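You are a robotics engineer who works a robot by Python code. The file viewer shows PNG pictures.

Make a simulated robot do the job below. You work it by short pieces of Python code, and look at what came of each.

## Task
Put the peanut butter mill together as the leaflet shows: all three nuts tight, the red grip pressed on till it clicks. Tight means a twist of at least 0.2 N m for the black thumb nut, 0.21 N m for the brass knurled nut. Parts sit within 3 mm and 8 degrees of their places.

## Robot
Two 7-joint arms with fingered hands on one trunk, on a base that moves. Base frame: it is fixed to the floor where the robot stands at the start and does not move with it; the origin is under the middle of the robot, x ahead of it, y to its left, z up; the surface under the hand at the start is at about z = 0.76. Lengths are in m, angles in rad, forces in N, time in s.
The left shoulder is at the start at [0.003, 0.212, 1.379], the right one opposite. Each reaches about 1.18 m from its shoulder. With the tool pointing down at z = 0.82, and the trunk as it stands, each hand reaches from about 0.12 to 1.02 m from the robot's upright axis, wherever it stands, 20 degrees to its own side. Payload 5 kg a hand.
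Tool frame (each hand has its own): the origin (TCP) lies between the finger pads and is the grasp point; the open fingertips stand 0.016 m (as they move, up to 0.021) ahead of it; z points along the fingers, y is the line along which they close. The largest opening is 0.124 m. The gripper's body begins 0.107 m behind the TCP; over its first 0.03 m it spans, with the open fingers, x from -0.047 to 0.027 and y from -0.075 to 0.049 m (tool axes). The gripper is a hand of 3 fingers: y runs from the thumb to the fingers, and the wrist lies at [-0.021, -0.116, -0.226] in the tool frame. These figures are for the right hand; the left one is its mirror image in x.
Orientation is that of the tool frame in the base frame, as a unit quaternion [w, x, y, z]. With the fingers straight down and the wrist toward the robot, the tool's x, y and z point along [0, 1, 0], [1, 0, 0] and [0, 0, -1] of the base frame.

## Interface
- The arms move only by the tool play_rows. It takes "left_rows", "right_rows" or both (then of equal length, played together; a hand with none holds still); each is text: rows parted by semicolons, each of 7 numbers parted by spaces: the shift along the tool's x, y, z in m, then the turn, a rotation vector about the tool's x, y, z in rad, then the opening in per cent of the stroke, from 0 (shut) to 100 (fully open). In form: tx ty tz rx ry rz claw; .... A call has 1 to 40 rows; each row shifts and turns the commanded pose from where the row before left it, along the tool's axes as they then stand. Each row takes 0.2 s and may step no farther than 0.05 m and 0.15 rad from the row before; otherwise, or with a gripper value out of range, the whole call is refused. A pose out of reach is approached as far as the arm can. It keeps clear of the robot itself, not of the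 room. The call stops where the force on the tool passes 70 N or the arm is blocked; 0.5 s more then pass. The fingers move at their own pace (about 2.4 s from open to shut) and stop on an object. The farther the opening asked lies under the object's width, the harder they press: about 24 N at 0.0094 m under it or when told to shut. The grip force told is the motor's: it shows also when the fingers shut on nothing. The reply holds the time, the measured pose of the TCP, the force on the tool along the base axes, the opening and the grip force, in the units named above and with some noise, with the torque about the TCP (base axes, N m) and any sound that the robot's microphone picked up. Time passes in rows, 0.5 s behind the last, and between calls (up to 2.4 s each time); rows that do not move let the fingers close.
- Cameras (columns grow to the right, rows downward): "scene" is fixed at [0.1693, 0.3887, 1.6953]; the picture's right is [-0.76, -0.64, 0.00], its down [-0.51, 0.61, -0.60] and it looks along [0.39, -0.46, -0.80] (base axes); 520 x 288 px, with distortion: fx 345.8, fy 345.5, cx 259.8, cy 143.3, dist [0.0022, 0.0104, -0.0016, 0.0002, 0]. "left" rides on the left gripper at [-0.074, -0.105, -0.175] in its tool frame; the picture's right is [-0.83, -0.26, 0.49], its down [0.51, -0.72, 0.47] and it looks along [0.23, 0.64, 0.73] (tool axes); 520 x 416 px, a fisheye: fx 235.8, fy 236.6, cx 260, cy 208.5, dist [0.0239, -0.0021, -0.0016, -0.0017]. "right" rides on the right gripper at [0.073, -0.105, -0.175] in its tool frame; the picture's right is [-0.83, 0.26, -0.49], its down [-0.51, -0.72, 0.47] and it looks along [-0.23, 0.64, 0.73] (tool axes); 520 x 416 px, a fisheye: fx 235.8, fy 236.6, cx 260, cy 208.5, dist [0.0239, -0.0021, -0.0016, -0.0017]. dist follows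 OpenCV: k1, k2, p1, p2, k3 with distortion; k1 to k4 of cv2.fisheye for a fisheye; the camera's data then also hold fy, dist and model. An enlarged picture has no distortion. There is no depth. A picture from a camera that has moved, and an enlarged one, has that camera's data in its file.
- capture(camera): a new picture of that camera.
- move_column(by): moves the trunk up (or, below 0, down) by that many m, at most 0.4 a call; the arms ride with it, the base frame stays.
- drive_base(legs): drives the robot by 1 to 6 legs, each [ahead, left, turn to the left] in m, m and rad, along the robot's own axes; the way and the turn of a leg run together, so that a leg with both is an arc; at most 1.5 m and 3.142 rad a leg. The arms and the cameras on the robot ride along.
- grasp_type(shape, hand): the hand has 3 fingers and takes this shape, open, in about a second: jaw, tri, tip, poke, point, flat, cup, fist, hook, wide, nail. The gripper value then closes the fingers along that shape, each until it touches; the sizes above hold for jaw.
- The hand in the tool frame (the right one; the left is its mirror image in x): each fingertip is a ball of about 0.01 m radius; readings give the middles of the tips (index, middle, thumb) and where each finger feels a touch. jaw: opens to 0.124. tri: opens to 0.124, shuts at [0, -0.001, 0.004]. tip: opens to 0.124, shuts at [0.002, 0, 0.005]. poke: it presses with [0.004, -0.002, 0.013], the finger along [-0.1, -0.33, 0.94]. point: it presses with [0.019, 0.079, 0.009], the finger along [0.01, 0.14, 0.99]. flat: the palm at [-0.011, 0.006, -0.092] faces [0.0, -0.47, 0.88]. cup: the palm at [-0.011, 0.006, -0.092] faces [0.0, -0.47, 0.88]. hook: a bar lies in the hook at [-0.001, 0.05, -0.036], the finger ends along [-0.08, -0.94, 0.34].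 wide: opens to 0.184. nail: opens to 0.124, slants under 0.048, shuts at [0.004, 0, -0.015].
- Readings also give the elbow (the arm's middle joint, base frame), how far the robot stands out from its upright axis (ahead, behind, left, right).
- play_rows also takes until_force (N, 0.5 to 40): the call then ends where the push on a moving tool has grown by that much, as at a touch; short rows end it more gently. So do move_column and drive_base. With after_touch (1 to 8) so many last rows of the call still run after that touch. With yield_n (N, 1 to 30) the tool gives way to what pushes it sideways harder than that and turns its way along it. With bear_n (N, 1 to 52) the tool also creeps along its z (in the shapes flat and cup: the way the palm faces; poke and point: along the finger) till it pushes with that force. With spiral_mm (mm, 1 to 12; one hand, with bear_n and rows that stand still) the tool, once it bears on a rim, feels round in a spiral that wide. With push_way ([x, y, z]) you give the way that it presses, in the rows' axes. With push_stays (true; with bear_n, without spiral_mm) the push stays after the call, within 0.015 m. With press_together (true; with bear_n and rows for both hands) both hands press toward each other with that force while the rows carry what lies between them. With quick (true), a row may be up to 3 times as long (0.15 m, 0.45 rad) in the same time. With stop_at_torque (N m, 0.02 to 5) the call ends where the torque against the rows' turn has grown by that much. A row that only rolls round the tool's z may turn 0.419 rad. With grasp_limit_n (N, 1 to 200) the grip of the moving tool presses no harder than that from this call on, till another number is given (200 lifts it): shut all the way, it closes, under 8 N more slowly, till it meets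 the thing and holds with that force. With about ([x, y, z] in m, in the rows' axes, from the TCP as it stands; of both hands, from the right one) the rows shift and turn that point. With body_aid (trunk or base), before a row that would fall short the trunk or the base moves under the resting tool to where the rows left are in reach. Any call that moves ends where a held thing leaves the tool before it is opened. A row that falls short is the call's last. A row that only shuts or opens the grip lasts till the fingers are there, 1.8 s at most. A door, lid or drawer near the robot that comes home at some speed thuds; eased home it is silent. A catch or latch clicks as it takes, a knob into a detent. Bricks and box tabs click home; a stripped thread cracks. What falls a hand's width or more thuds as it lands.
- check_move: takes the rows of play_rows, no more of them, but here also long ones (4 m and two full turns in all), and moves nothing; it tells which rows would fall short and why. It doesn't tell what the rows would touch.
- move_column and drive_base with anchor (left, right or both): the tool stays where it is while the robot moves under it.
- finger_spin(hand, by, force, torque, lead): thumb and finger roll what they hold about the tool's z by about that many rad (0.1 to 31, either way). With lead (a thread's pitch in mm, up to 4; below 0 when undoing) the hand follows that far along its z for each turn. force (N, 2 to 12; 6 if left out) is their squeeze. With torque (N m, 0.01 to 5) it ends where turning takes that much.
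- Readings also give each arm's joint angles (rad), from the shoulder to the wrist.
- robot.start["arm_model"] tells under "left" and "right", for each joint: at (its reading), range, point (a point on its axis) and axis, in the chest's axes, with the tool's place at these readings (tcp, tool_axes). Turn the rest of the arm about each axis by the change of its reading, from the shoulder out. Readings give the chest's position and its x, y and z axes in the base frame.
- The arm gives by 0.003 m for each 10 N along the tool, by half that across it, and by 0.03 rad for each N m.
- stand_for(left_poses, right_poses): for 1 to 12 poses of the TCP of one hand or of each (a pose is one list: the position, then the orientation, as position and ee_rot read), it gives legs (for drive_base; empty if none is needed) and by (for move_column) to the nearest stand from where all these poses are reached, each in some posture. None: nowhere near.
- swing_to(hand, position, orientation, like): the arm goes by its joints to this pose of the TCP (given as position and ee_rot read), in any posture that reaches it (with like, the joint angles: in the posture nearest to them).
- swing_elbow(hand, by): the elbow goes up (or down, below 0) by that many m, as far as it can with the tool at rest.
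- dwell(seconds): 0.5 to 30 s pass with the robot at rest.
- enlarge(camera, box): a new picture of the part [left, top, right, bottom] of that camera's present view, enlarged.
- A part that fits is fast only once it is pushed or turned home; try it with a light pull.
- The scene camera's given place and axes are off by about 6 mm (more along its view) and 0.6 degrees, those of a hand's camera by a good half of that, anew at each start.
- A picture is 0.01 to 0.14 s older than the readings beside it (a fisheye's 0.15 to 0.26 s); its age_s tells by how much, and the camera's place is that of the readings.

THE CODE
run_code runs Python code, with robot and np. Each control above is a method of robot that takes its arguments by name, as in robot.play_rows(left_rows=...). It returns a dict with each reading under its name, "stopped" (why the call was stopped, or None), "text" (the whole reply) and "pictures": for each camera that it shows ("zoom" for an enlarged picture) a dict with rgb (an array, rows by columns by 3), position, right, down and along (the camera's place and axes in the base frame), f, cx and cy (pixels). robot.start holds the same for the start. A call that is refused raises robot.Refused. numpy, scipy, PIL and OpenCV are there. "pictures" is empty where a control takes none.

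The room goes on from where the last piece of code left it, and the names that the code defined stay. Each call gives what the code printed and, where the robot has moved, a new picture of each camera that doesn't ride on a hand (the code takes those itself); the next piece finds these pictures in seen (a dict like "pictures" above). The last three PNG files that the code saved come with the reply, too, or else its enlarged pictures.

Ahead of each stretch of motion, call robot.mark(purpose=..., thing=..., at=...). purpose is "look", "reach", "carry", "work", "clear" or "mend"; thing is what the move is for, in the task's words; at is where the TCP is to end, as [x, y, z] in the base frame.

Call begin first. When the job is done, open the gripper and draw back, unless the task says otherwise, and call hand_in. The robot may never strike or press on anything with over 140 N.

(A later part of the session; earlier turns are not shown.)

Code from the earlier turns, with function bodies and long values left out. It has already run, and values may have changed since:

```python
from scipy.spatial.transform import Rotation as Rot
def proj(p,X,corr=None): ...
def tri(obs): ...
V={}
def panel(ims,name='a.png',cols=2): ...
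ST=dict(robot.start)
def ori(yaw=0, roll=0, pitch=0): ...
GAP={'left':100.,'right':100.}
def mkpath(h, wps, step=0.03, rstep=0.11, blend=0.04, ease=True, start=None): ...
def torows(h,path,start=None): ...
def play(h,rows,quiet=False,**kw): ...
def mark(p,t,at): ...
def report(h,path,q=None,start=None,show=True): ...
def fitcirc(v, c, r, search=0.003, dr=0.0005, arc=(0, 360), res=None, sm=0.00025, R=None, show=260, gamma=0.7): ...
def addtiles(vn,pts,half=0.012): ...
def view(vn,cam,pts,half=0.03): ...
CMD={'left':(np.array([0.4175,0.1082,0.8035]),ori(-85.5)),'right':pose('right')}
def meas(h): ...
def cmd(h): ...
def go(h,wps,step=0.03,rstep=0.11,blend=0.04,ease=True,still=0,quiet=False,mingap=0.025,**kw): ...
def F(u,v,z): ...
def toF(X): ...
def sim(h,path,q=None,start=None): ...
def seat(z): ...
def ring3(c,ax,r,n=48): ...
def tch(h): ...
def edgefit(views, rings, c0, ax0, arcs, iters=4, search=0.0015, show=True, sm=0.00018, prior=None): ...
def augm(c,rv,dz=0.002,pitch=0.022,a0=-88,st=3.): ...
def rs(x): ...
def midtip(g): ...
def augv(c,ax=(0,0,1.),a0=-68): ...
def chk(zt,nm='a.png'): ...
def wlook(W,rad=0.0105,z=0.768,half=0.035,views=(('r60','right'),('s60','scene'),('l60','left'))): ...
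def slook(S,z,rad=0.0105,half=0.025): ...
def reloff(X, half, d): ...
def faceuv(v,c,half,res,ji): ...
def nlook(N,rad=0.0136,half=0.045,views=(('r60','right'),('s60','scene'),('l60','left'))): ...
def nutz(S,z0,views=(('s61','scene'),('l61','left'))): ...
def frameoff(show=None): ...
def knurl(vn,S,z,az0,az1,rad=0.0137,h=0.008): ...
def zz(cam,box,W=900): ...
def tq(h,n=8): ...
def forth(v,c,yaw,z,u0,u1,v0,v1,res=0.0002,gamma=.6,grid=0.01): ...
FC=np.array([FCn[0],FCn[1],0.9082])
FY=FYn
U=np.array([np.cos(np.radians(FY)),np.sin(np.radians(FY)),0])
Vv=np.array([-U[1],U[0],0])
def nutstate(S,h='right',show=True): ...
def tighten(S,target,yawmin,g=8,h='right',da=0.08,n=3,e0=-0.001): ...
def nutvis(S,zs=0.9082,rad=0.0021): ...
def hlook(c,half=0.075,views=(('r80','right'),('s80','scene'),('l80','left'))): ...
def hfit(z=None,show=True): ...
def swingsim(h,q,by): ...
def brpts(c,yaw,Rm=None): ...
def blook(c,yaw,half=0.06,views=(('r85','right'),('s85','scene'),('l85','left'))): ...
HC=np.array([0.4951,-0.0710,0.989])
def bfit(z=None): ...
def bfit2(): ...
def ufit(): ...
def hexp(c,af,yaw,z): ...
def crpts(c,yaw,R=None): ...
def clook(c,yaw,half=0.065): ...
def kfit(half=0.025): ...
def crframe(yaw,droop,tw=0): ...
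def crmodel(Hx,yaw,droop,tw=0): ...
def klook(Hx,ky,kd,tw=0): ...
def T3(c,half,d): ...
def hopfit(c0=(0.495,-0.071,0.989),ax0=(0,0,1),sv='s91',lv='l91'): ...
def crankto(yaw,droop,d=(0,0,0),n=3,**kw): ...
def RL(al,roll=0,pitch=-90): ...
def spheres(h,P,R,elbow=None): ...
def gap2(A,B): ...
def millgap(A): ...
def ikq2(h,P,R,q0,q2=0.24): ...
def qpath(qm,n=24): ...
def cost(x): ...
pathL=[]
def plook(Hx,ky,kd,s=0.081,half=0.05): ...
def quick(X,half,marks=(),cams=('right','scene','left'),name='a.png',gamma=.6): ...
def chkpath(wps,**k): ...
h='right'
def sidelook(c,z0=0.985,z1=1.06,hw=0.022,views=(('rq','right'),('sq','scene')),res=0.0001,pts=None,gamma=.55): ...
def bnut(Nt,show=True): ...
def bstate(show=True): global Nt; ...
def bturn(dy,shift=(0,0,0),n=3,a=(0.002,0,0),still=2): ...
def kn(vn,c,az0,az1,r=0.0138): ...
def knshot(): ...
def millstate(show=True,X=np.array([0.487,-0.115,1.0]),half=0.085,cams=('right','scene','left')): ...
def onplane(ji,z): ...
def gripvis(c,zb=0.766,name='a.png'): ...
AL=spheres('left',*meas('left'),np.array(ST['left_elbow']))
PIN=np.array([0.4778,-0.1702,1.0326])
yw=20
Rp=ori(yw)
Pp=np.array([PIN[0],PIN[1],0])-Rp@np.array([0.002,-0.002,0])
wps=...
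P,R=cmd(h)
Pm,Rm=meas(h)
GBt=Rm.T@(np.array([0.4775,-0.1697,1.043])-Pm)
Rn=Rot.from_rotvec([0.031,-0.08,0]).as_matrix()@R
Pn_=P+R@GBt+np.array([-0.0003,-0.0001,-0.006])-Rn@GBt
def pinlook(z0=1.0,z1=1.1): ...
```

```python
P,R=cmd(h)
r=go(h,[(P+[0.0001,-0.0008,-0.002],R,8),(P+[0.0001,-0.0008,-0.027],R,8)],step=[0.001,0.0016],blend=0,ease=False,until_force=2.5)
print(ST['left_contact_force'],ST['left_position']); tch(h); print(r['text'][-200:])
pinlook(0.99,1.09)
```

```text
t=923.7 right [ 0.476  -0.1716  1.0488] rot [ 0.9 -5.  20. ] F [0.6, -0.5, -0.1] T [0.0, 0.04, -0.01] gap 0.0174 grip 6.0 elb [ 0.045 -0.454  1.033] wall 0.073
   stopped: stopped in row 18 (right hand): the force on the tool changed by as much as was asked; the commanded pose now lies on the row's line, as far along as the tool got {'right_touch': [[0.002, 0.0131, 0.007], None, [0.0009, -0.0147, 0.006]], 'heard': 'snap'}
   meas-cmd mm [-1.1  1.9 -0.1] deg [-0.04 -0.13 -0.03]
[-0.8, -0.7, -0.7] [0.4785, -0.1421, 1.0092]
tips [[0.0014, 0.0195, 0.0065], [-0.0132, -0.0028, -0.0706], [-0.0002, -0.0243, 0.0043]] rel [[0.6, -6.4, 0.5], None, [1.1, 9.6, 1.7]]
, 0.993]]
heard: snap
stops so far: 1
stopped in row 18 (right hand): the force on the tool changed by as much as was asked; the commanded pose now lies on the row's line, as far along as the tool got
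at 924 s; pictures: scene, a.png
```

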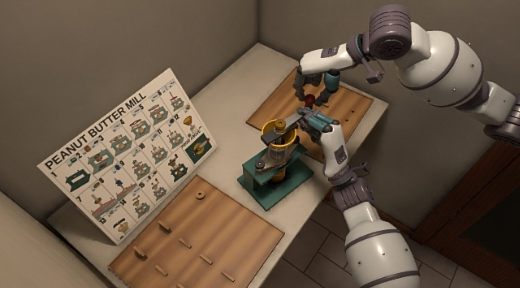

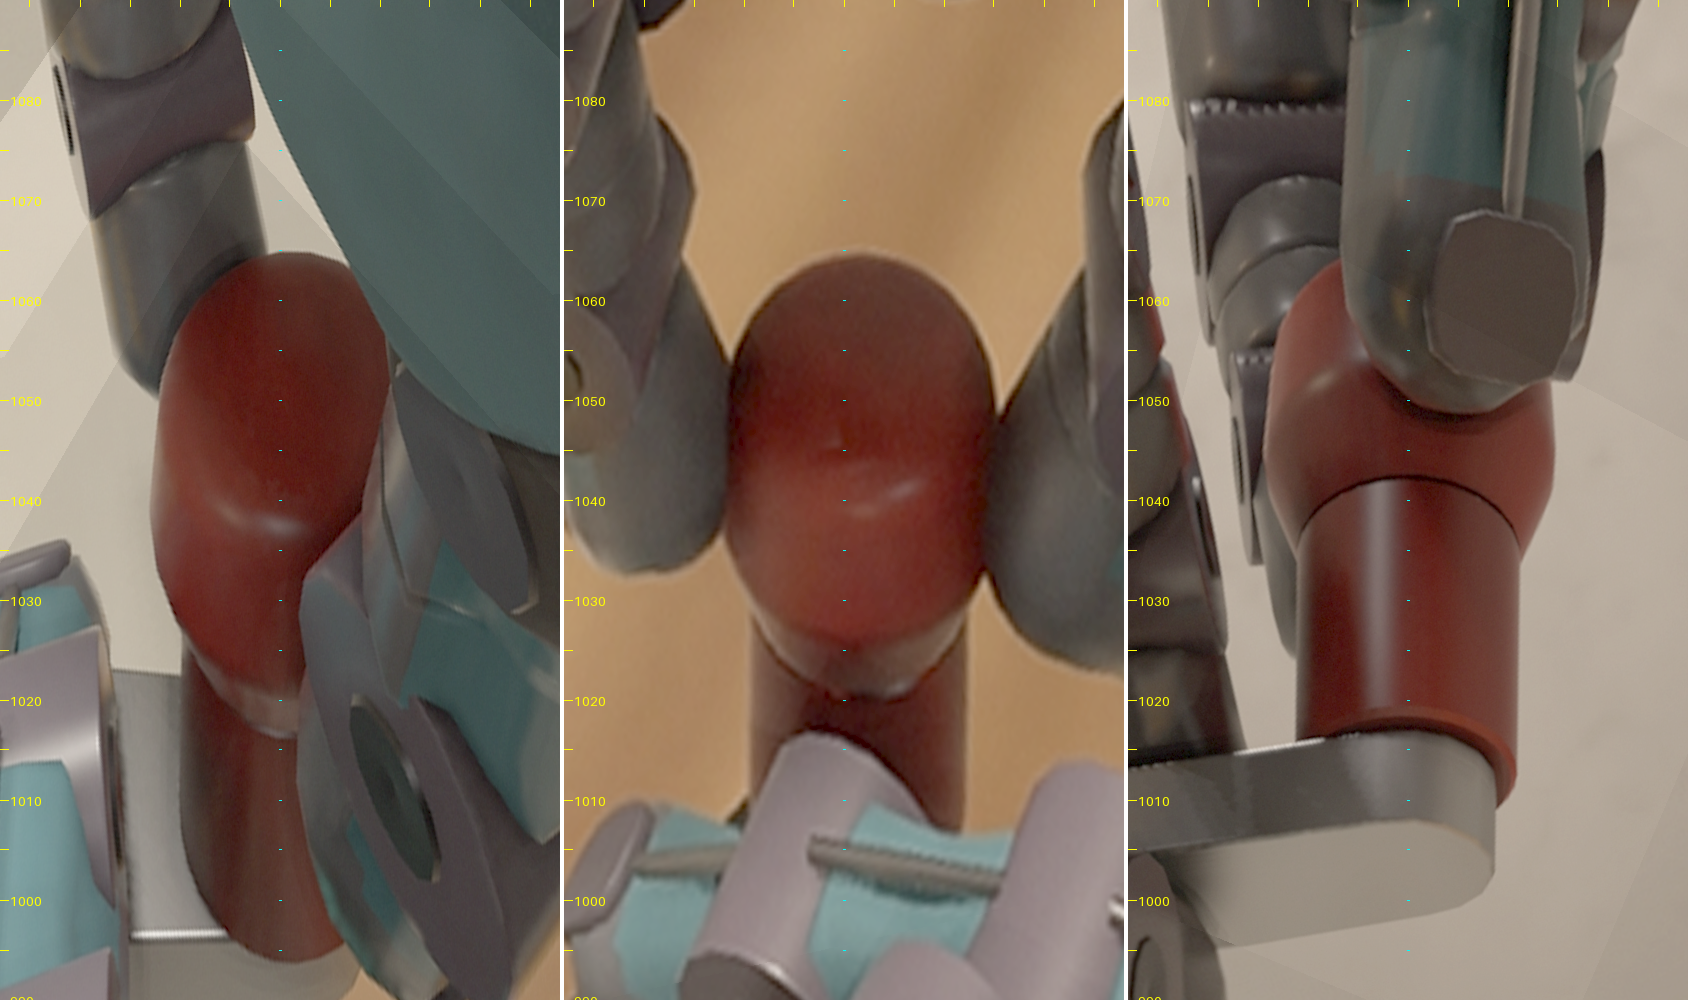

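```python
P,R=cmd(h); Pseat=P.copy()
mark('work','red grip',P+[0,0,0.002])
r=go(h,[(P+[0,0,0.005],R,8)],step=0.0007,blend=0,ease=False,until_force=2.2)
print(ST['left_contact_force'],ST['left_position'],r.get('heard')); tch(h)
pinlook(0.99,1.09); c=millstate(show=False)
```

```text
t=925.0 right [ 0.4765 -0.1716  1.0493] rot [ 0.9 -5.  20. ] F [-0.6, -1.0, -1.5] T [0.0, 0.02, 0.0] gap 0.0174 grip 5.6 elb [ 0.045 -0.451  1.031] wall 0.075
   stopped: stopped in row 4 (right hand): the force on the tool changed by as much as was asked; the commanded pose now lies on the row's line, as far along as the tool got {'right_touch': [[0.0018, 0.0128, 0.0073], None, [-0.0001, -0.0149, 0.0062]]}
   meas-cmd mm [-0.6  1.9  0. ] deg [-0.04 -0.13 -0.03]
[0.8, 1.3, 1.3] [0.4787, -0.1422, 1.009] None
tips [[0.0014, 0.0195, 0.0065], [-0.0132, -0.0028, -0.0706], [-0.0002, -0.0243, 0.0043]] rel [[0.4, -6.7, 0.8], None, [0.1, 9.4, 1.9]]
nut (scene) [ 0.4933 -0.071   1.029 ] F mm [-1.6 -0. ]
at 925 s; pictures: scene, a.png
```

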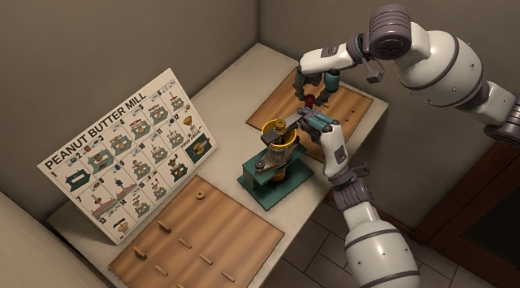

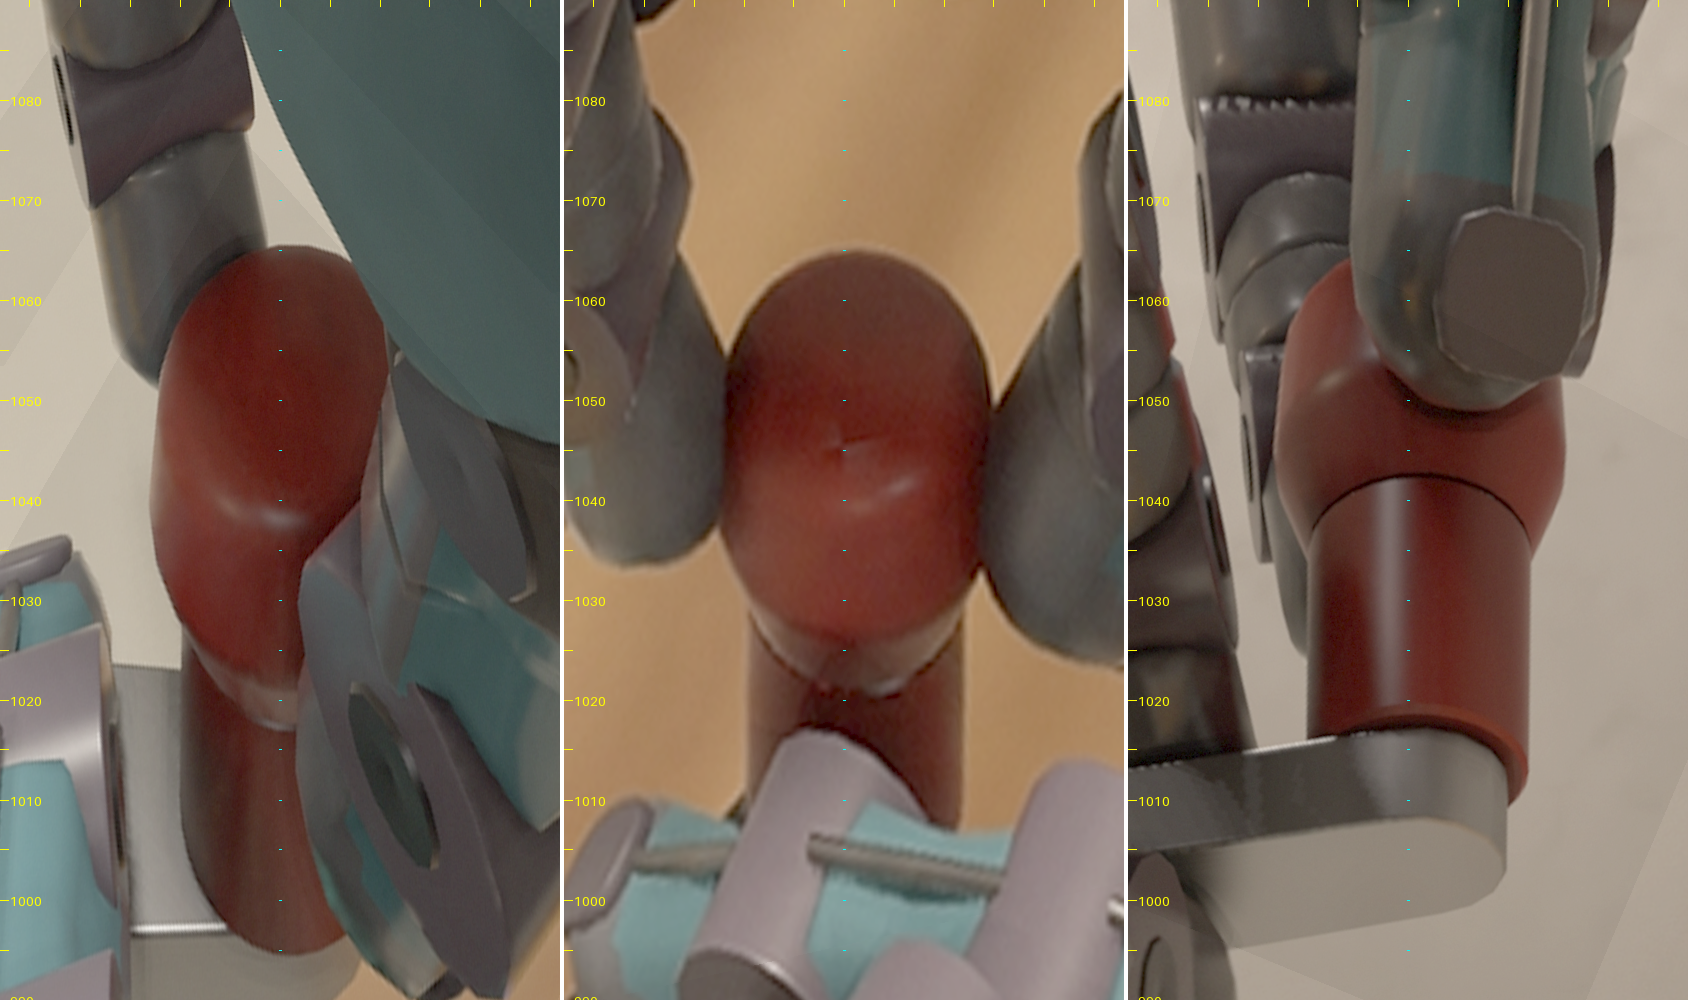

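```python
def topstate(views=(('s9','scene'),('r9','right'))):
    ims=[]
    for vn,cam in views:
        view(vn,cam,[[0.495,-0.071,0.99]],0.06); addtiles(vn,[[0.495,-0.071,1.0],F(0,0.04,0.995),F(0,-0.04,0.995),F(-0.035,0,0.99),F(0.035,0,0.99)],0.025)
        c,r_,im=fitcirc(V[vn],[0.495,-0.071,0.989],0.045,search=0.004,dr=0.0005,arc=[(20,55),(110,215)],show=450)
        c2,r2,im2=fitcirc(V[vn],[0.495,-0.071,0.9965],0.0151,search=0.004,dr=0.0003,arc=(60,190),show=450)
        print(cam,'hopper rim F',(np.array(toF(c))[:2]*1000).round(1),round(r_,4),'bush F',(np.array(toF(c2))[:2]*1000).round(1),round(r2,4)); ims+=[im,im2]
    panel(ims,'a.png',4)
topstate()
```

```text
scene hopper rim F [0.3 0.4] 0.0449 bush F [ 2.3 -3.6] 0.0151
right hopper rim F [ 1.  -0.6] 0.0446 bush F [3.7 0.4] 0.0152
at 925 s; pictures: a.png
```

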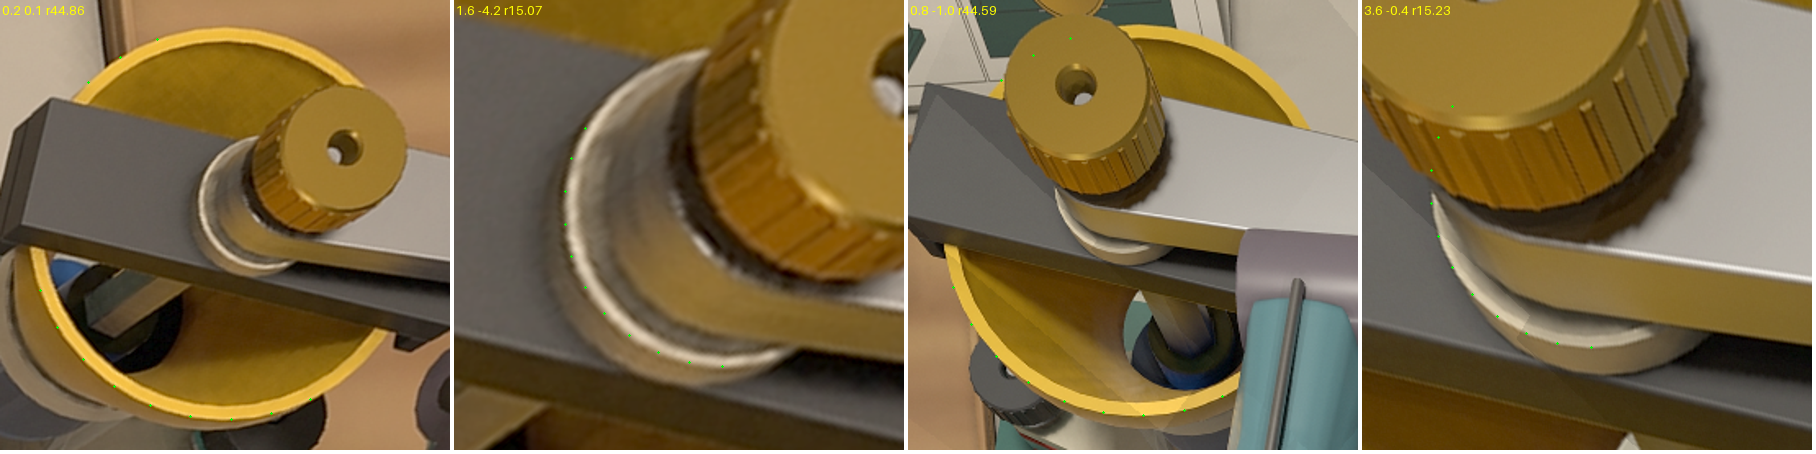

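```python
panel([forth(V['s9'],FC,FY,0.9965,-0.035,0.035,-0.07,0.07,res=0.00016,gamma=.45),forth(V['r9'],FC,FY,0.9965,-0.035,0.035,-0.07,0.07,res=0.00016,gamma=.45)],'a.png',2)
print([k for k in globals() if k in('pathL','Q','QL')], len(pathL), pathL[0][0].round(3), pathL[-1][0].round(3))
print(ST['left_joint angles'],ST['left_elbow'])
```

```text
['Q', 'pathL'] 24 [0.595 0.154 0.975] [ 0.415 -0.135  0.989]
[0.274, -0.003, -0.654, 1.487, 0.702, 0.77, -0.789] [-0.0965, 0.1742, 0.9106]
at 925 s; pictures: a.png
```

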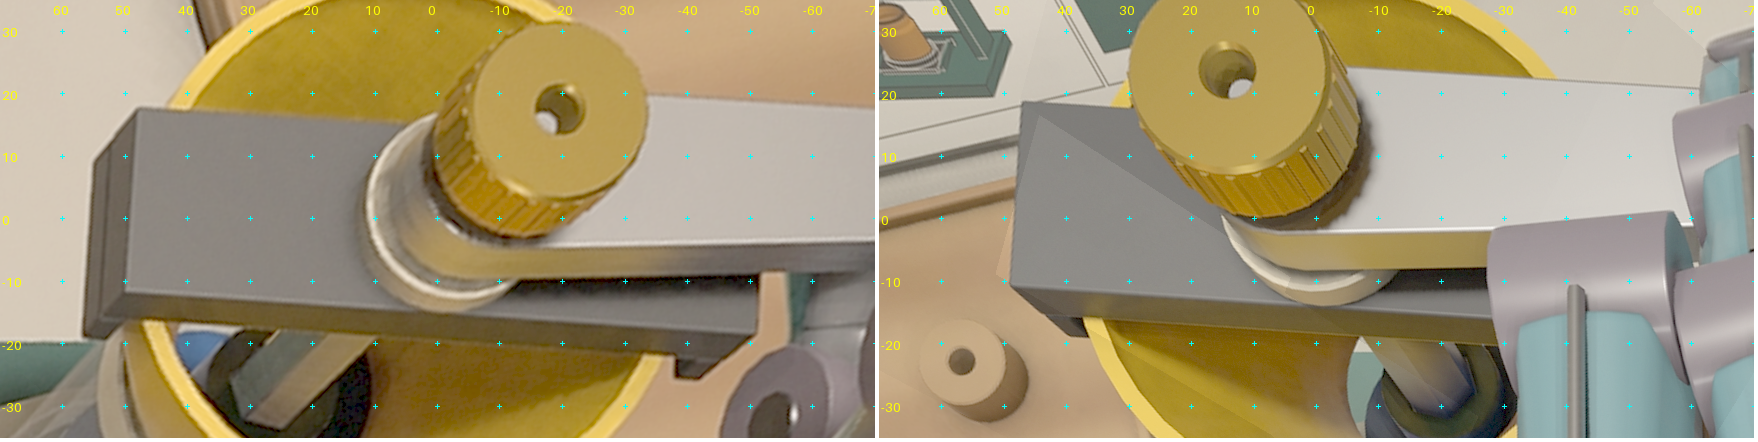

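```python
PLc,RLc=cmd('left')
Pe=PLc+RLc@np.array([0.02,-0.005,-0.13])
mark('clear','crank',Pe)
wpsL=[(PLc+RLc@np.array([0,0,-0.035]),RLc,18),(PLc+RLc@np.array([0.004,-0.002,-0.07]),RLc,35),(Pe,RLc,70)]
GAP['left']=16.0
p=mkpath('left',wpsL,step=[0.01,0.018,0.025],blend=0.015,start=cmd('left')); report('left',p,start=cmd('left'))
AR=spheres('right',*meas('right'),np.array(ST['right_elbow']))
print([gap2(spheres('left',P_,R_),AR)[0] for P_,R_,g in p], Pe)
print(robot.check_move(left_rows='; '.join(torows('left',p,cmd('left'))))['text'][:200])
r=play('left',['0 0 0 0 0 0 8','0 0 0 0 0 0 16'])
tch('left'); print(ST['right_contact_force'])
r=go('left',wpsL,step=[0.01,0.018,0.025],blend=0.015,still=2)
print(ST['right_contact_force'],ST.get('right_mean force'))
c=millstate()
```

```text
sim: rows 10 elbow gap 0.011 wrist gap 0.422 joint margin 0.47 end elbow [-0.09   0.329  0.929] q [ 0.32  0.34 -1.07  1.76  1.15  1.09 -1.14]
[0.009, 0.013, 0.016, 0.02, 0.025, 0.036, 0.052, 0.072, 0.089, 0.097] [ 0.353  -0.1043  1.0037]
every row is in reach
left fingertips at the last pose, as now bent (base frame): [[0.356, -0.109, 1.012], [0.284, -0.082, 1.001], [0.356, -0.105, 0.989]]
t=926.5 left [ 0.4786 -0.1418  1.0072] rot [ -6.3 -89.7  -5.9] F [0.8, -0.4, 0.2] T [-0.02, -0.03, -0.03] gap 0.0211 grip 0.0 elb [-0.096  0.174  0.911] wall 0.165
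   stopped: None {'left_mean force': [0.36, 0.4, 0.07]}
no touch
[-0.2, -0.7, -1.0]
  sim: rows 12 elbow gap 0.011 wrist gap 0.422 joint margin 0.47 end elbow [-0.09   0.329  0.929] q [ 0.32  0.34 -1.07  1.76  1.15  1.09 -1.14]
Traceback (most recent call last):
  File "code329", line 12, in <module>
    r=go('left',wpsL,step=[0.01,0.018,0.025],blend=0.015,still=2)
  File "code37", line 8, in go
    if g<mingap: report(h,path,start=st); raise RuntimeError('too near the wall')
                                          ^^^^^^^^^^^^^^^^^^^^^^^^^^^^^^^^^^^^^^^
RuntimeError: too near the wall
at 927 s; pictures: scene
```

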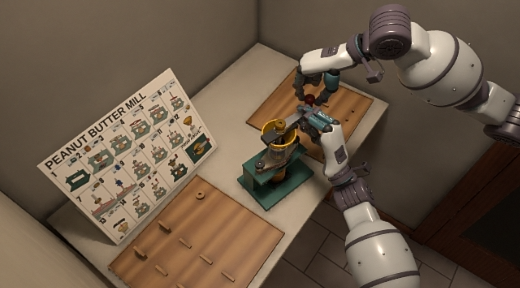

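```python
for i in (23,20,17,14,11): print(i,pathL[i][0].round(3),Rot.from_matrix(pathL[i][1]@RLc.T).as_rotvec(degrees=True).round(0))
res=[]
for (dx,dy,dz) in [(0,0,-0.08),(0,-0.03,-0.09),(0,-0.05,-0.10),(0,0.03,-0.1),(0.0,0,-0.11),(-0.03,0,-0.1),(-0.03,-0.03,-0.11)]:
    for yawd in (0,-10,-20,-30):
        Re=Rot.from_euler('z',yawd,degrees=True).as_matrix()@RLc; Pe=PLc+RLc@np.array([dx,dy,dz])
        w=[(PLc+RLc@np.array([0,0,-0.035]),RLc,18),(Pe,Re,60)]
        p=mkpath('left',w,step=[0.01,0.02],blend=0.015,start=cmd('left')); g,q=report('left',p,start=cmd('left'),show=False)
        print((dx,dy,dz),yawd,round(g,3),q.round(2),min(gap2(spheres('left',P_,R_),AR)[0] for P_,R_,_ in p[2:]),millgap(spheres('left',Pe,Re)))
```

```text
23 [ 0.415 -0.135  0.989] [18. -4. -9.]
20 [ 0.407 -0.124  1.03 ] [ 18.   1. -15.]
17 [ 0.408 -0.088  1.057] [ 21.  11. -18.]
14 [ 0.421 -0.042  1.054] [ 24.  22. -18.]
11 [0.444 0.008 1.031] [ 27.  35. -17.]
(0, 0, -0.08) 0 0.047 [ 0.39  0.27 -1.06  1.66  1.17  1.06 -1.12] 0.016 (0.053, 0.073, 0.178)
(0, 0, -0.08) -10 0.008 [ 0.45  0.35 -1.11  1.68  1.17  0.99 -0.96] 0.016 (0.054, 0.073, 0.178)
(0, 0, -0.08) -20 -0.026 [ 0.52  0.43 -1.17  1.68  1.13  0.94 -0.77] 0.016 (0.054, 0.073, 0.178)
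(0, 0, -0.08) -30 -0.05 [ 0.61  0.49 -1.25  1.66  1.07  0.92 -0.55] 0.017 (0.054, 0.072, 0.174)
(0, -0.03, -0.09) 0 0.046 [ 0.38  0.27 -1.09  1.61  1.14  1.11 -1.07] 0.016 (0.06, 0.055, 0.156)
(0, -0.03, -0.09) -10 0.009 [ 0.43  0.35 -1.14  1.63  1.13  1.04 -0.91] 0.016 (0.061, 0.055, 0.156)
(0, -0.03, -0.09) -20 -0.023 [ 0.51  0.43 -1.2   1.63  1.1   0.99 -0.73] 0.016 (0.062, 0.055, 0.152)
(0, -0.03, -0.09) -30 -0.046 [ 0.59  0.48 -1.27  1.61  1.03  0.97 -0.52] 0.016 (0.062, 0.055, 0.152)
(0, -0.05, -0.1) 0 0.046 [ 0.36  0.27 -1.1   1.58  1.12  1.14 -1.04] 0.016 (0.068, 0.051, 0.141)
(0, -0.05, -0.1) -10 0.009 [ 0.42  0.35 -1.16  1.6   1.11  1.07 -0.89] 0.016 (0.069, 0.052, 0.141)
(0, -0.05, -0.1) -20 -0.022 [ 0.49  0.42 -1.22  1.6   1.07  1.03 -0.71] 0.016 (0.07, 0.052, 0.141)
(0, -0.05, -0.1) -30 -0.044 [ 0.58  0.48 -1.29  1.58  1.01  1.   -0.5 ] 0.016 (0.071, 0.052, 0.136)
(0, 0.03, -0.1) 0 0.037 [ 0.36  0.28 -1.05  1.76  1.2   1.03 -1.2 ] 0.016 (0.071, 0.109, 0.221)
(0, 0.03, -0.1) -10 -0.003 [ 0.42  0.38 -1.09  1.79  1.2   0.95 -1.03] 0.016 (0.071, 0.109, 0.221)
(0, 0.03, -0.1) -20 -0.038 [ 0.49  0.46 -1.15  1.79  1.17  0.9  -0.84] 0.016 (0.072, 0.109, 0.221)
(0, 0.03, -0.1) -30 -0.065 [ 0.59  0.53 -1.22  1.77  1.11  0.87 -0.62] 0.016 (0.072, 0.108, 0.216)
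(0.0, 0, -0.11) 0 0.035 [ 0.35  0.29 -1.07  1.71  1.16  1.07 -1.15] 0.016 (0.077, 0.09, 0.198)
(0.0, 0, -0.11) -10 -0.004 [ 0.4   0.38 -1.12  1.74  1.15  1.   -0.99] 0.016 (0.078, 0.09, 0.198)
(0.0, 0, -0.11) -20 -0.037 [ 0.48  0.46 -1.18  1.74  1.12  0.95 -0.8 ] 0.016 (0.078, 0.09, 0.194)
(0.0, 0, -0.11) -30 -0.063 [ 0.57  0.52 -1.25  1.72  1.07  0.92 -0.59] 0.017 (0.078, 0.09, 0.194)
(-0.03, 0, -0.1) 0 0.064 [ 0.37  0.23 -1.09  1.66  1.15  1.07 -1.16] 0.016 (0.088, 0.084, 0.191)
(-0.03, 0, -0.1) -10 0.025 [ 0.42  0.32 -1.13  1.69  1.15  1.   -1.01] 0.016 (0.089, 0.084, 0.191)
(-0.03, 0, -0.1) -20 -0.009 [ 0.49  0.4  -1.19  1.7   1.13  0.94 -0.82] 0.016 (0.089, 0.084, 0.191)
(-0.03, 0, -0.1) -30 -0.036 [ 0.58  0.46 -1.26  1.69  1.07  0.91 -0.61] 0.016 (0.09, 0.084, 0.191)
(-0.03, -0.03, -0.11) 0 0.064 [ 0.35  0.23 -1.11  1.61  1.12  1.12 -1.11] 0.016 (0.095, 0.07, 0.168)
(-0.03, -0.03, -0.11) -10 0.025 [ 0.41  0.32 -1.16  1.64  1.12  1.05 -0.96] 0.016 (0.096, 0.07, 0.168)
(-0.03, -0.03, -0.11) -20 -0.007 [ 0.48  0.39 -1.22  1.65  1.09  0.99 -0.78] 0.016 (0.096, 0.071, 0.168)
(-0.03, -0.03, -0.11) -30 -0.032 [ 0.57  0.45 -1.29  1.63  1.04  0.96 -0.58] 0.016 (0.097, 0.071, 0.168)
at 927 s; pictures: none, as the robot has not moved
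```

```python
Re=Rot.from_euler('z',14,degrees=True).as_matrix()@RLc; Pe=PLc+RLc@np.array([-0.012,-0.015,-0.125])
w=[(PLc+RLc@np.array([0,0,-0.035]),Rot.from_euler('z',2,degrees=True).as_matrix()@RLc,18),(Pe,Re,70)]
p=mkpath('left',w,step=[0.01,0.02],blend=0.015,start=cmd('left')); report('left',p,start=cmd('left'))
o=sim('left',p,start=cmd('left'))
gaps=[gap2(spheres('left',P_,R_,pts[3]),AR)[0] for (P_,R_,_),(q,pts) in zip(p,o)]; print(gaps,Pe)
assert min(gaps)>0.005
mark('clear','crank',Pe)
r=go('left',w,step=[0.01,0.02],blend=0.015,still=2)
print(ST['right_contact_force'],ST.get('right_mean force'),ST['right_position'])
c=millstate(X=np.array([0.487,-0.11,0.985]),half=0.1)
```

```text
sim: rows 10 elbow gap 0.070 wrist gap 0.466 joint margin 0.47 end elbow [-0.031  0.271  0.934] q [ 0.46  0.22 -1.27  1.62  1.3   1.42 -1.39]
[0.009, 0.013, 0.016, 0.019, 0.025, 0.036, 0.049, 0.064, 0.077, 0.084] [ 0.3537 -0.1367  0.9937]
t=929.4 left [ 0.3532 -0.1359  0.9934] rot [  4.5 -89.4   5.1] F [0.8, 0.4, 0.1] T [0.02, -0.02, -0.01] gap 0.0872 grip 0.1 elb [-0.186  0.173  0.9  ] wall 0.161
   stopped: None {'left_mean force': [-0.5, 0.2, -0.06]}
   meas-cmd mm [-0.5  0.8 -0.3] deg [-0.43  0.49 -0.17]
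[-0.1, -0.1, -1.3] [0.16, -0.24, -0.2] [0.4771, -0.172, 1.0479]
nut (scene) [ 0.4923 -0.0709  1.029 ] F mm [-2.6 -0.1]
at 929 s; pictures: scene, a.png
```

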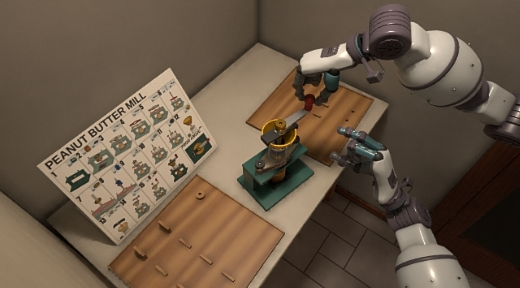

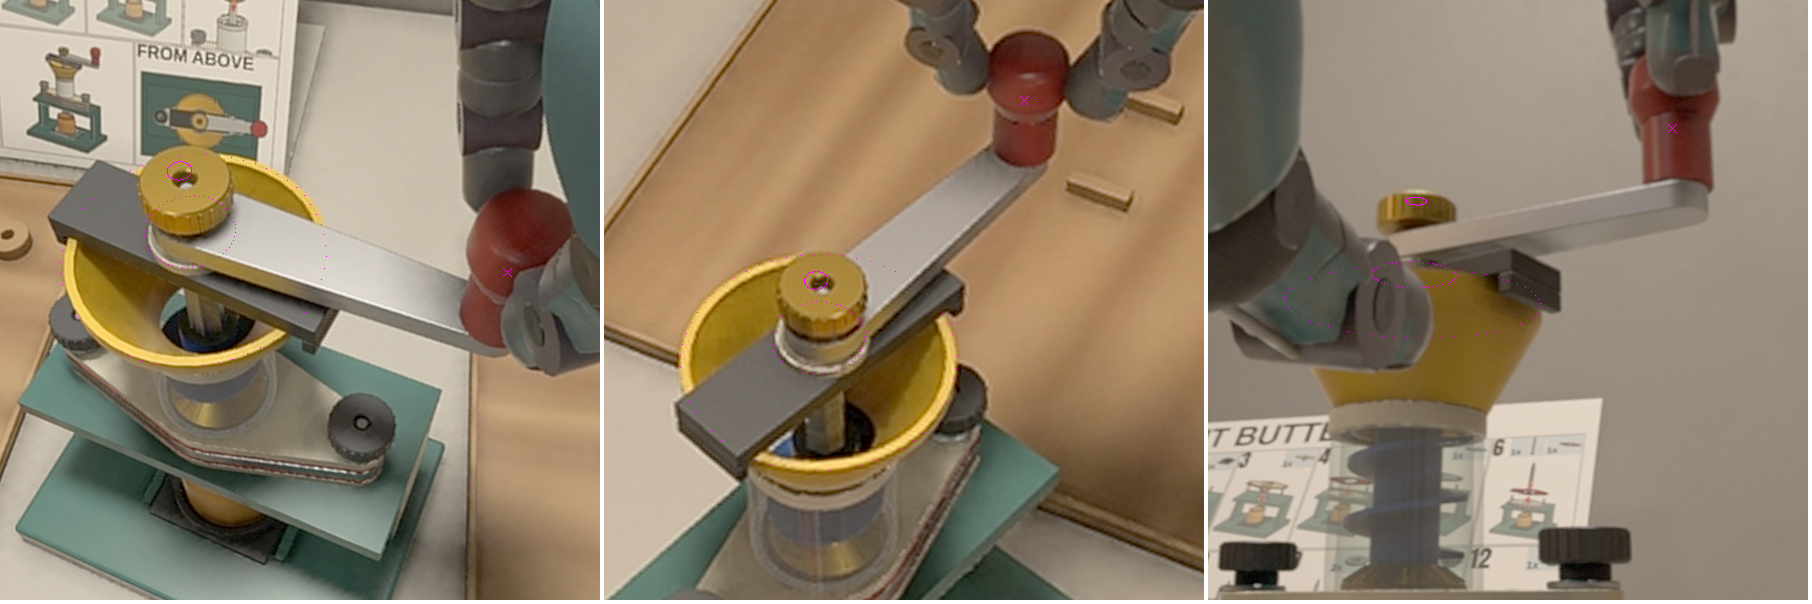

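```python
def axislook(z0=0.87,z1=1.06,views=(('rq','right'),('sq','scene'),('lq','left'))):
    c=np.array([0.4951,-0.0710,0.96])
    sidelook(c,z0,z1,0.052,views=views,res=0.00017,pts=[[c[0],c[1],z] for z in (0.90,0.93,0.96,0.99,1.02)],gamma=.55)
axislook()
def nuttri():
    g=np.array([0.494,-0.072,1.029]); o=[]
    for vn in ('rq','sq'):
        c,_,_=fitcirc(V[vn],g,0.0131,search=0.009,dr=0.0003); o.append((V[vn],proj(V[vn],c))); print(vn,c.round(4))
    X,res=tri(o); print('nut tri',X.round(4),np.round(res,4),'F',(np.array(toF(X))*1000).round(1))
    o=[]
    for vn,arc in (('rq',[(70,270)]),('sq',[(20,55),(110,240)])):
        c,r_,_=fitcirc(V[vn],HC,0.045,search=0.006,dr=0.0003,arc=arc); o.append((V[vn],proj(V[vn],c))); print(vn,c.round(4),round(r_,4))
    X2,res=tri(o); print('rim tri',X2.round(4),np.round(res,4),'F',(np.array(toF(X2))*1000).round(1))
nuttri()
```

```text
rq [ 0.4919 -0.0736  1.029 ]
sq [ 0.4924 -0.071   1.029 ]
nut tri [ 0.4936 -0.0727  1.0267] [0.0002 0.0002] F [  -1.    -1.6 1026.7]
rq [ 0.4958 -0.0719  0.989 ] 0.045
sq [ 0.4953 -0.0712  0.989 ] 0.0449
rim tri [ 0.4959 -0.0717  0.9885] [0.0003 0.0003] F [  1.1  -0.3 988.5]
at 929 s; pictures: a.png
```

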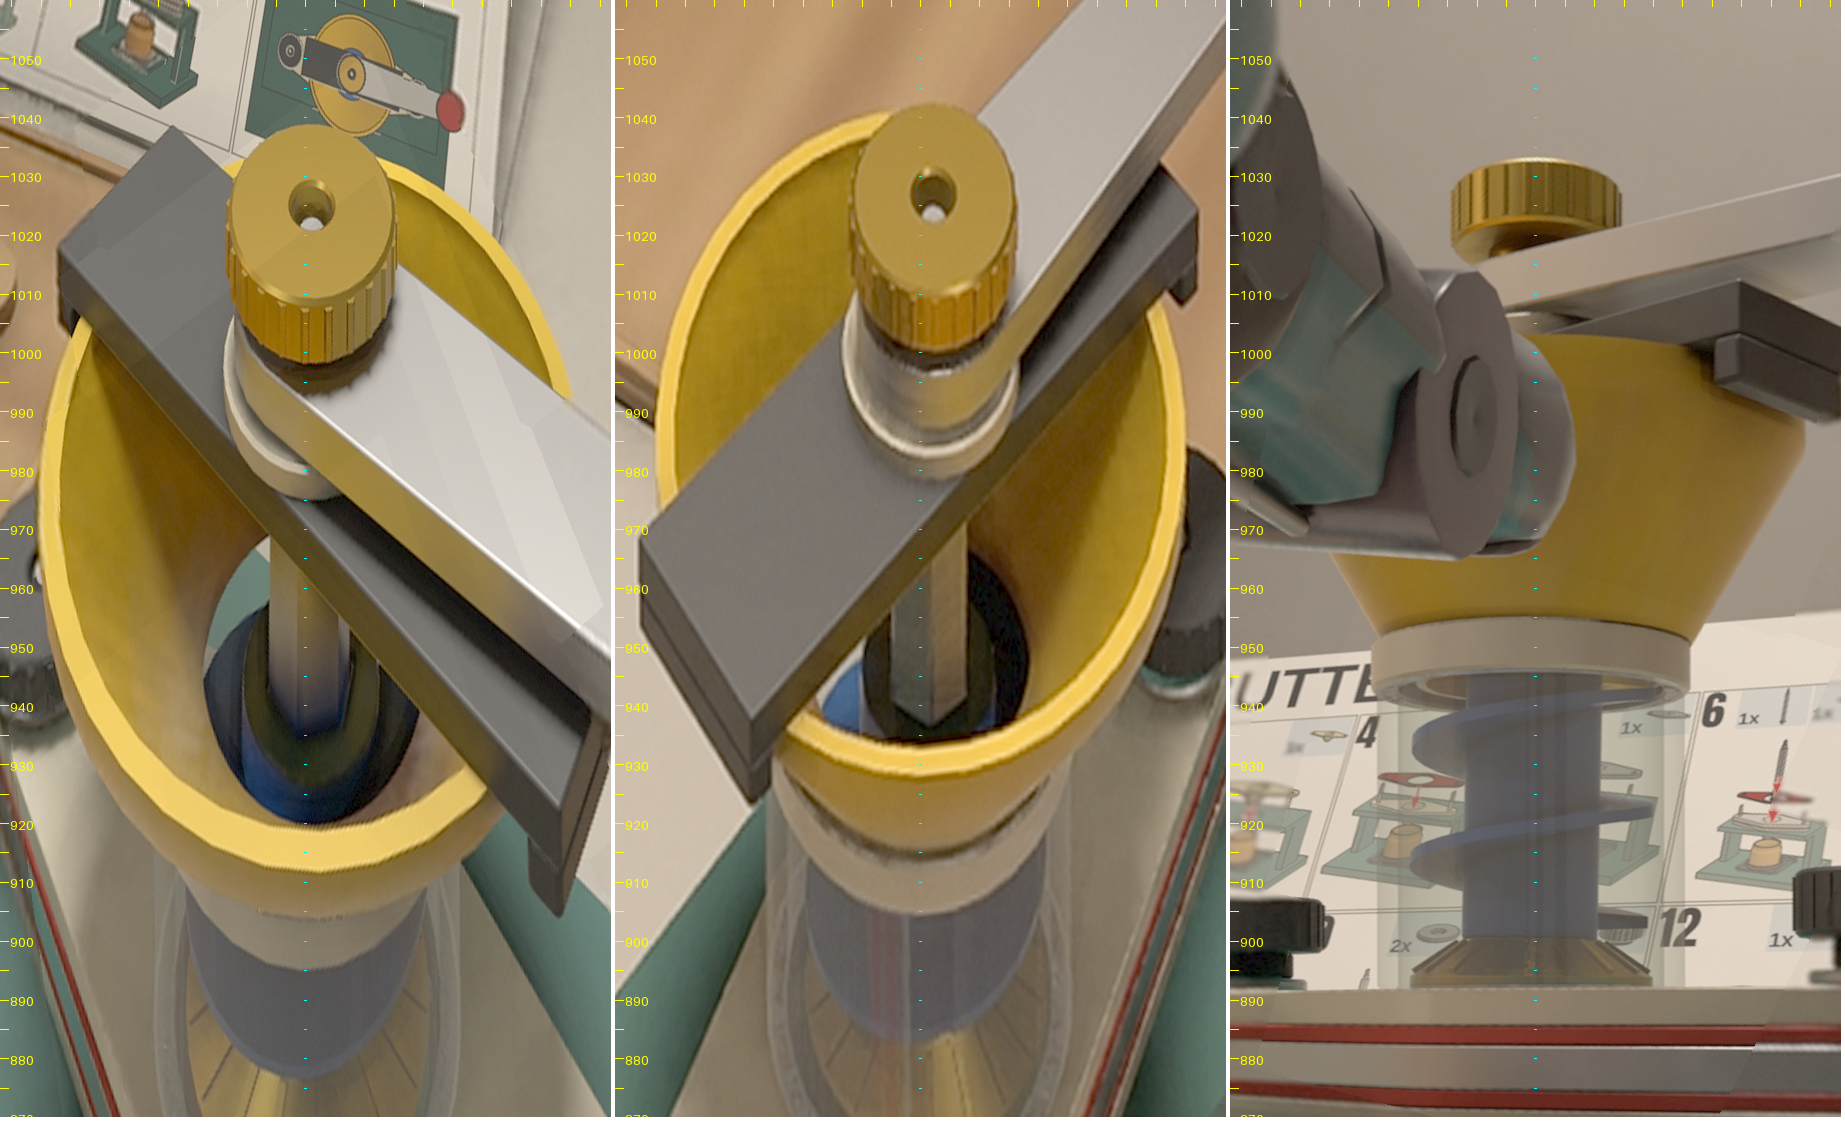

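```python
P,R=cmd(h)
Rr=Rot.from_rotvec(np.radians(1.0)*np.array(Vv)).as_matrix()
print(U,Vv,Rr@np.array([0,0,1.]))
Pn_=P+0.0018*np.array(U)
mark('work','crank',Pn_)
r=go(h,[(Pn_,Rr@R,8)],step=0.0008,rstep=0.008,ease=False,still=2)
axislook(); nuttri()
```

```text
[ 0.9865 -0.1638  0.    ] [0.1638 0.9865 0.    ] [ 0.0172 -0.0029  0.9998]
t=930.5 right [ 0.478  -0.1727  1.0482] rot [ 1.1 -4.3 19.9] F [1.2, -0.3, -0.1] T [0.05, 0.0, 0.0] gap 0.0175 grip 6.4 elb [ 0.046 -0.451  1.036] wall 0.075
   stopped: None {'right_mean force': [-0.05, -0.5, -0.22], 'right_touch': [[0.0024, 0.0126, 0.0068], None, [0.0001, -0.0149, 0.006]]}
   meas-cmd mm [-0.9  1.1 -1.1] deg [-0.15 -0.45 -0.11]
rq [ 0.4908 -0.0734  1.029 ]
sq [ 0.4927 -0.0706  1.029 ]
nut tri [ 0.4936 -0.0723  1.0262] [0.0004 0.0004] F [  -1.1   -1.3 1026.2]
rq [ 0.4939 -0.0717  0.989 ] 0.0447
sq [ 0.4953 -0.0712  0.989 ] 0.0449
rim tri [ 0.4951 -0.0714  0.9882] [0.0006 0.0006] F [  0.2  -0.1 988.2]
at 931 s; pictures: scene, a.png
```

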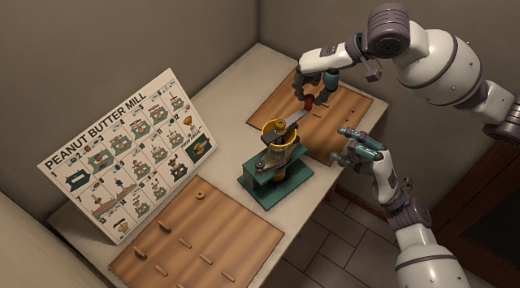

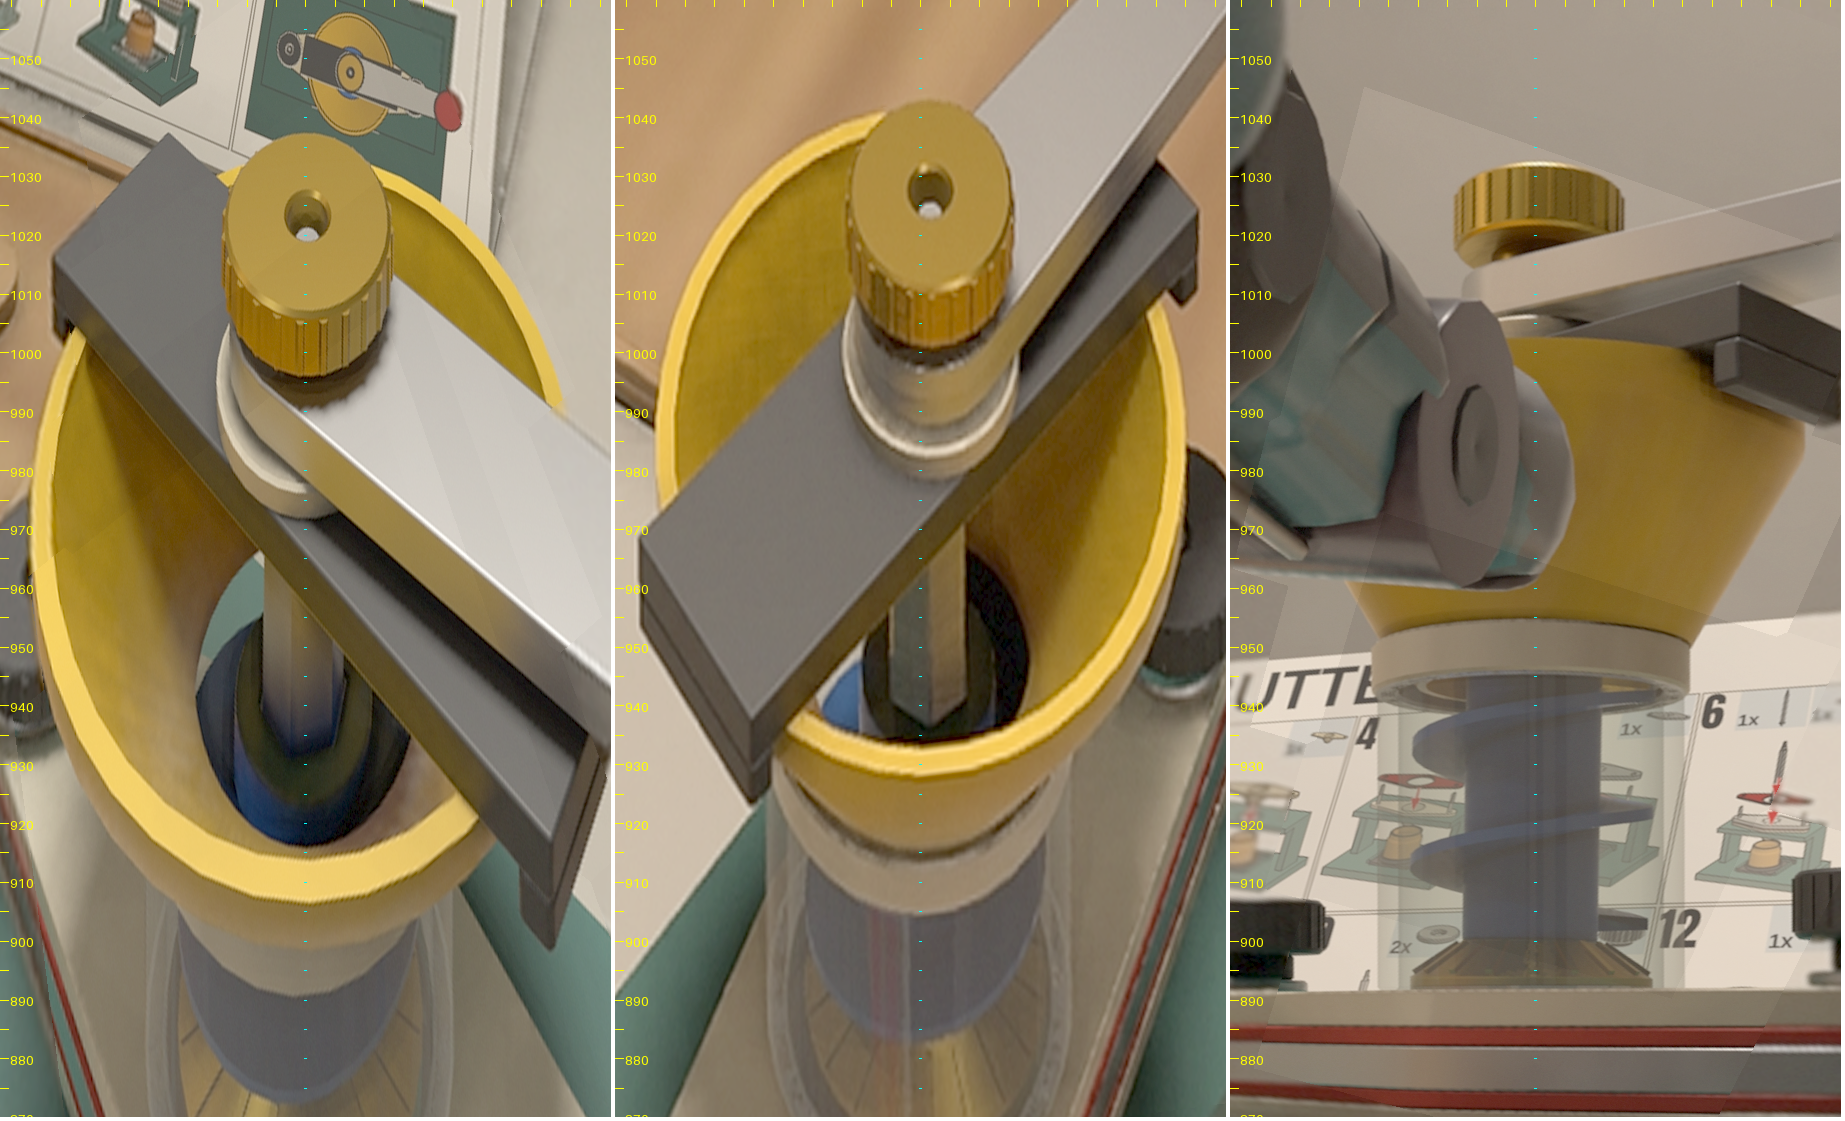

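```python
P,R=cmd(h)
mark('clear','red grip',P+[0,0,0.06])
r=play(h,['0 0 0 0 0 0 16','0 0 0 0 0 0 24','0 0 0 0 0 0 32','0 0 0 0 0 0 36']); tch(h)
axislook(); nuttri()
```

```text
t=932.7 right [ 0.4781 -0.1727  1.0482] rot [ 1.1 -4.3 19.9] F [-0.6, 0.3, -0.2] T [0.01, 0.0, 0.01] gap 0.0434 grip 0.0 elb [ 0.046 -0.451  1.036] wall 0.075
   stopped: None {'right_mean force': [-0.15, -0.01, -0.11]}
no touch
rq [ 0.4899 -0.0791  1.029 ]
sq [ 0.4862 -0.0682  1.029 ]
nut tri [ 0.4932 -0.0759  1.0206] [0.0028 0.0028] F [  -0.9   -4.8 1020.6]
rq [ 0.4945 -0.0735  0.989 ] 0.0456
sq [ 0.4957 -0.075   0.989 ] 0.0453
rim tri [ 0.4945 -0.0739  0.9902] [0.0007 0.0007] F [  0.   -2.6 990.2]
at 933 s; pictures: scene, a.png
```

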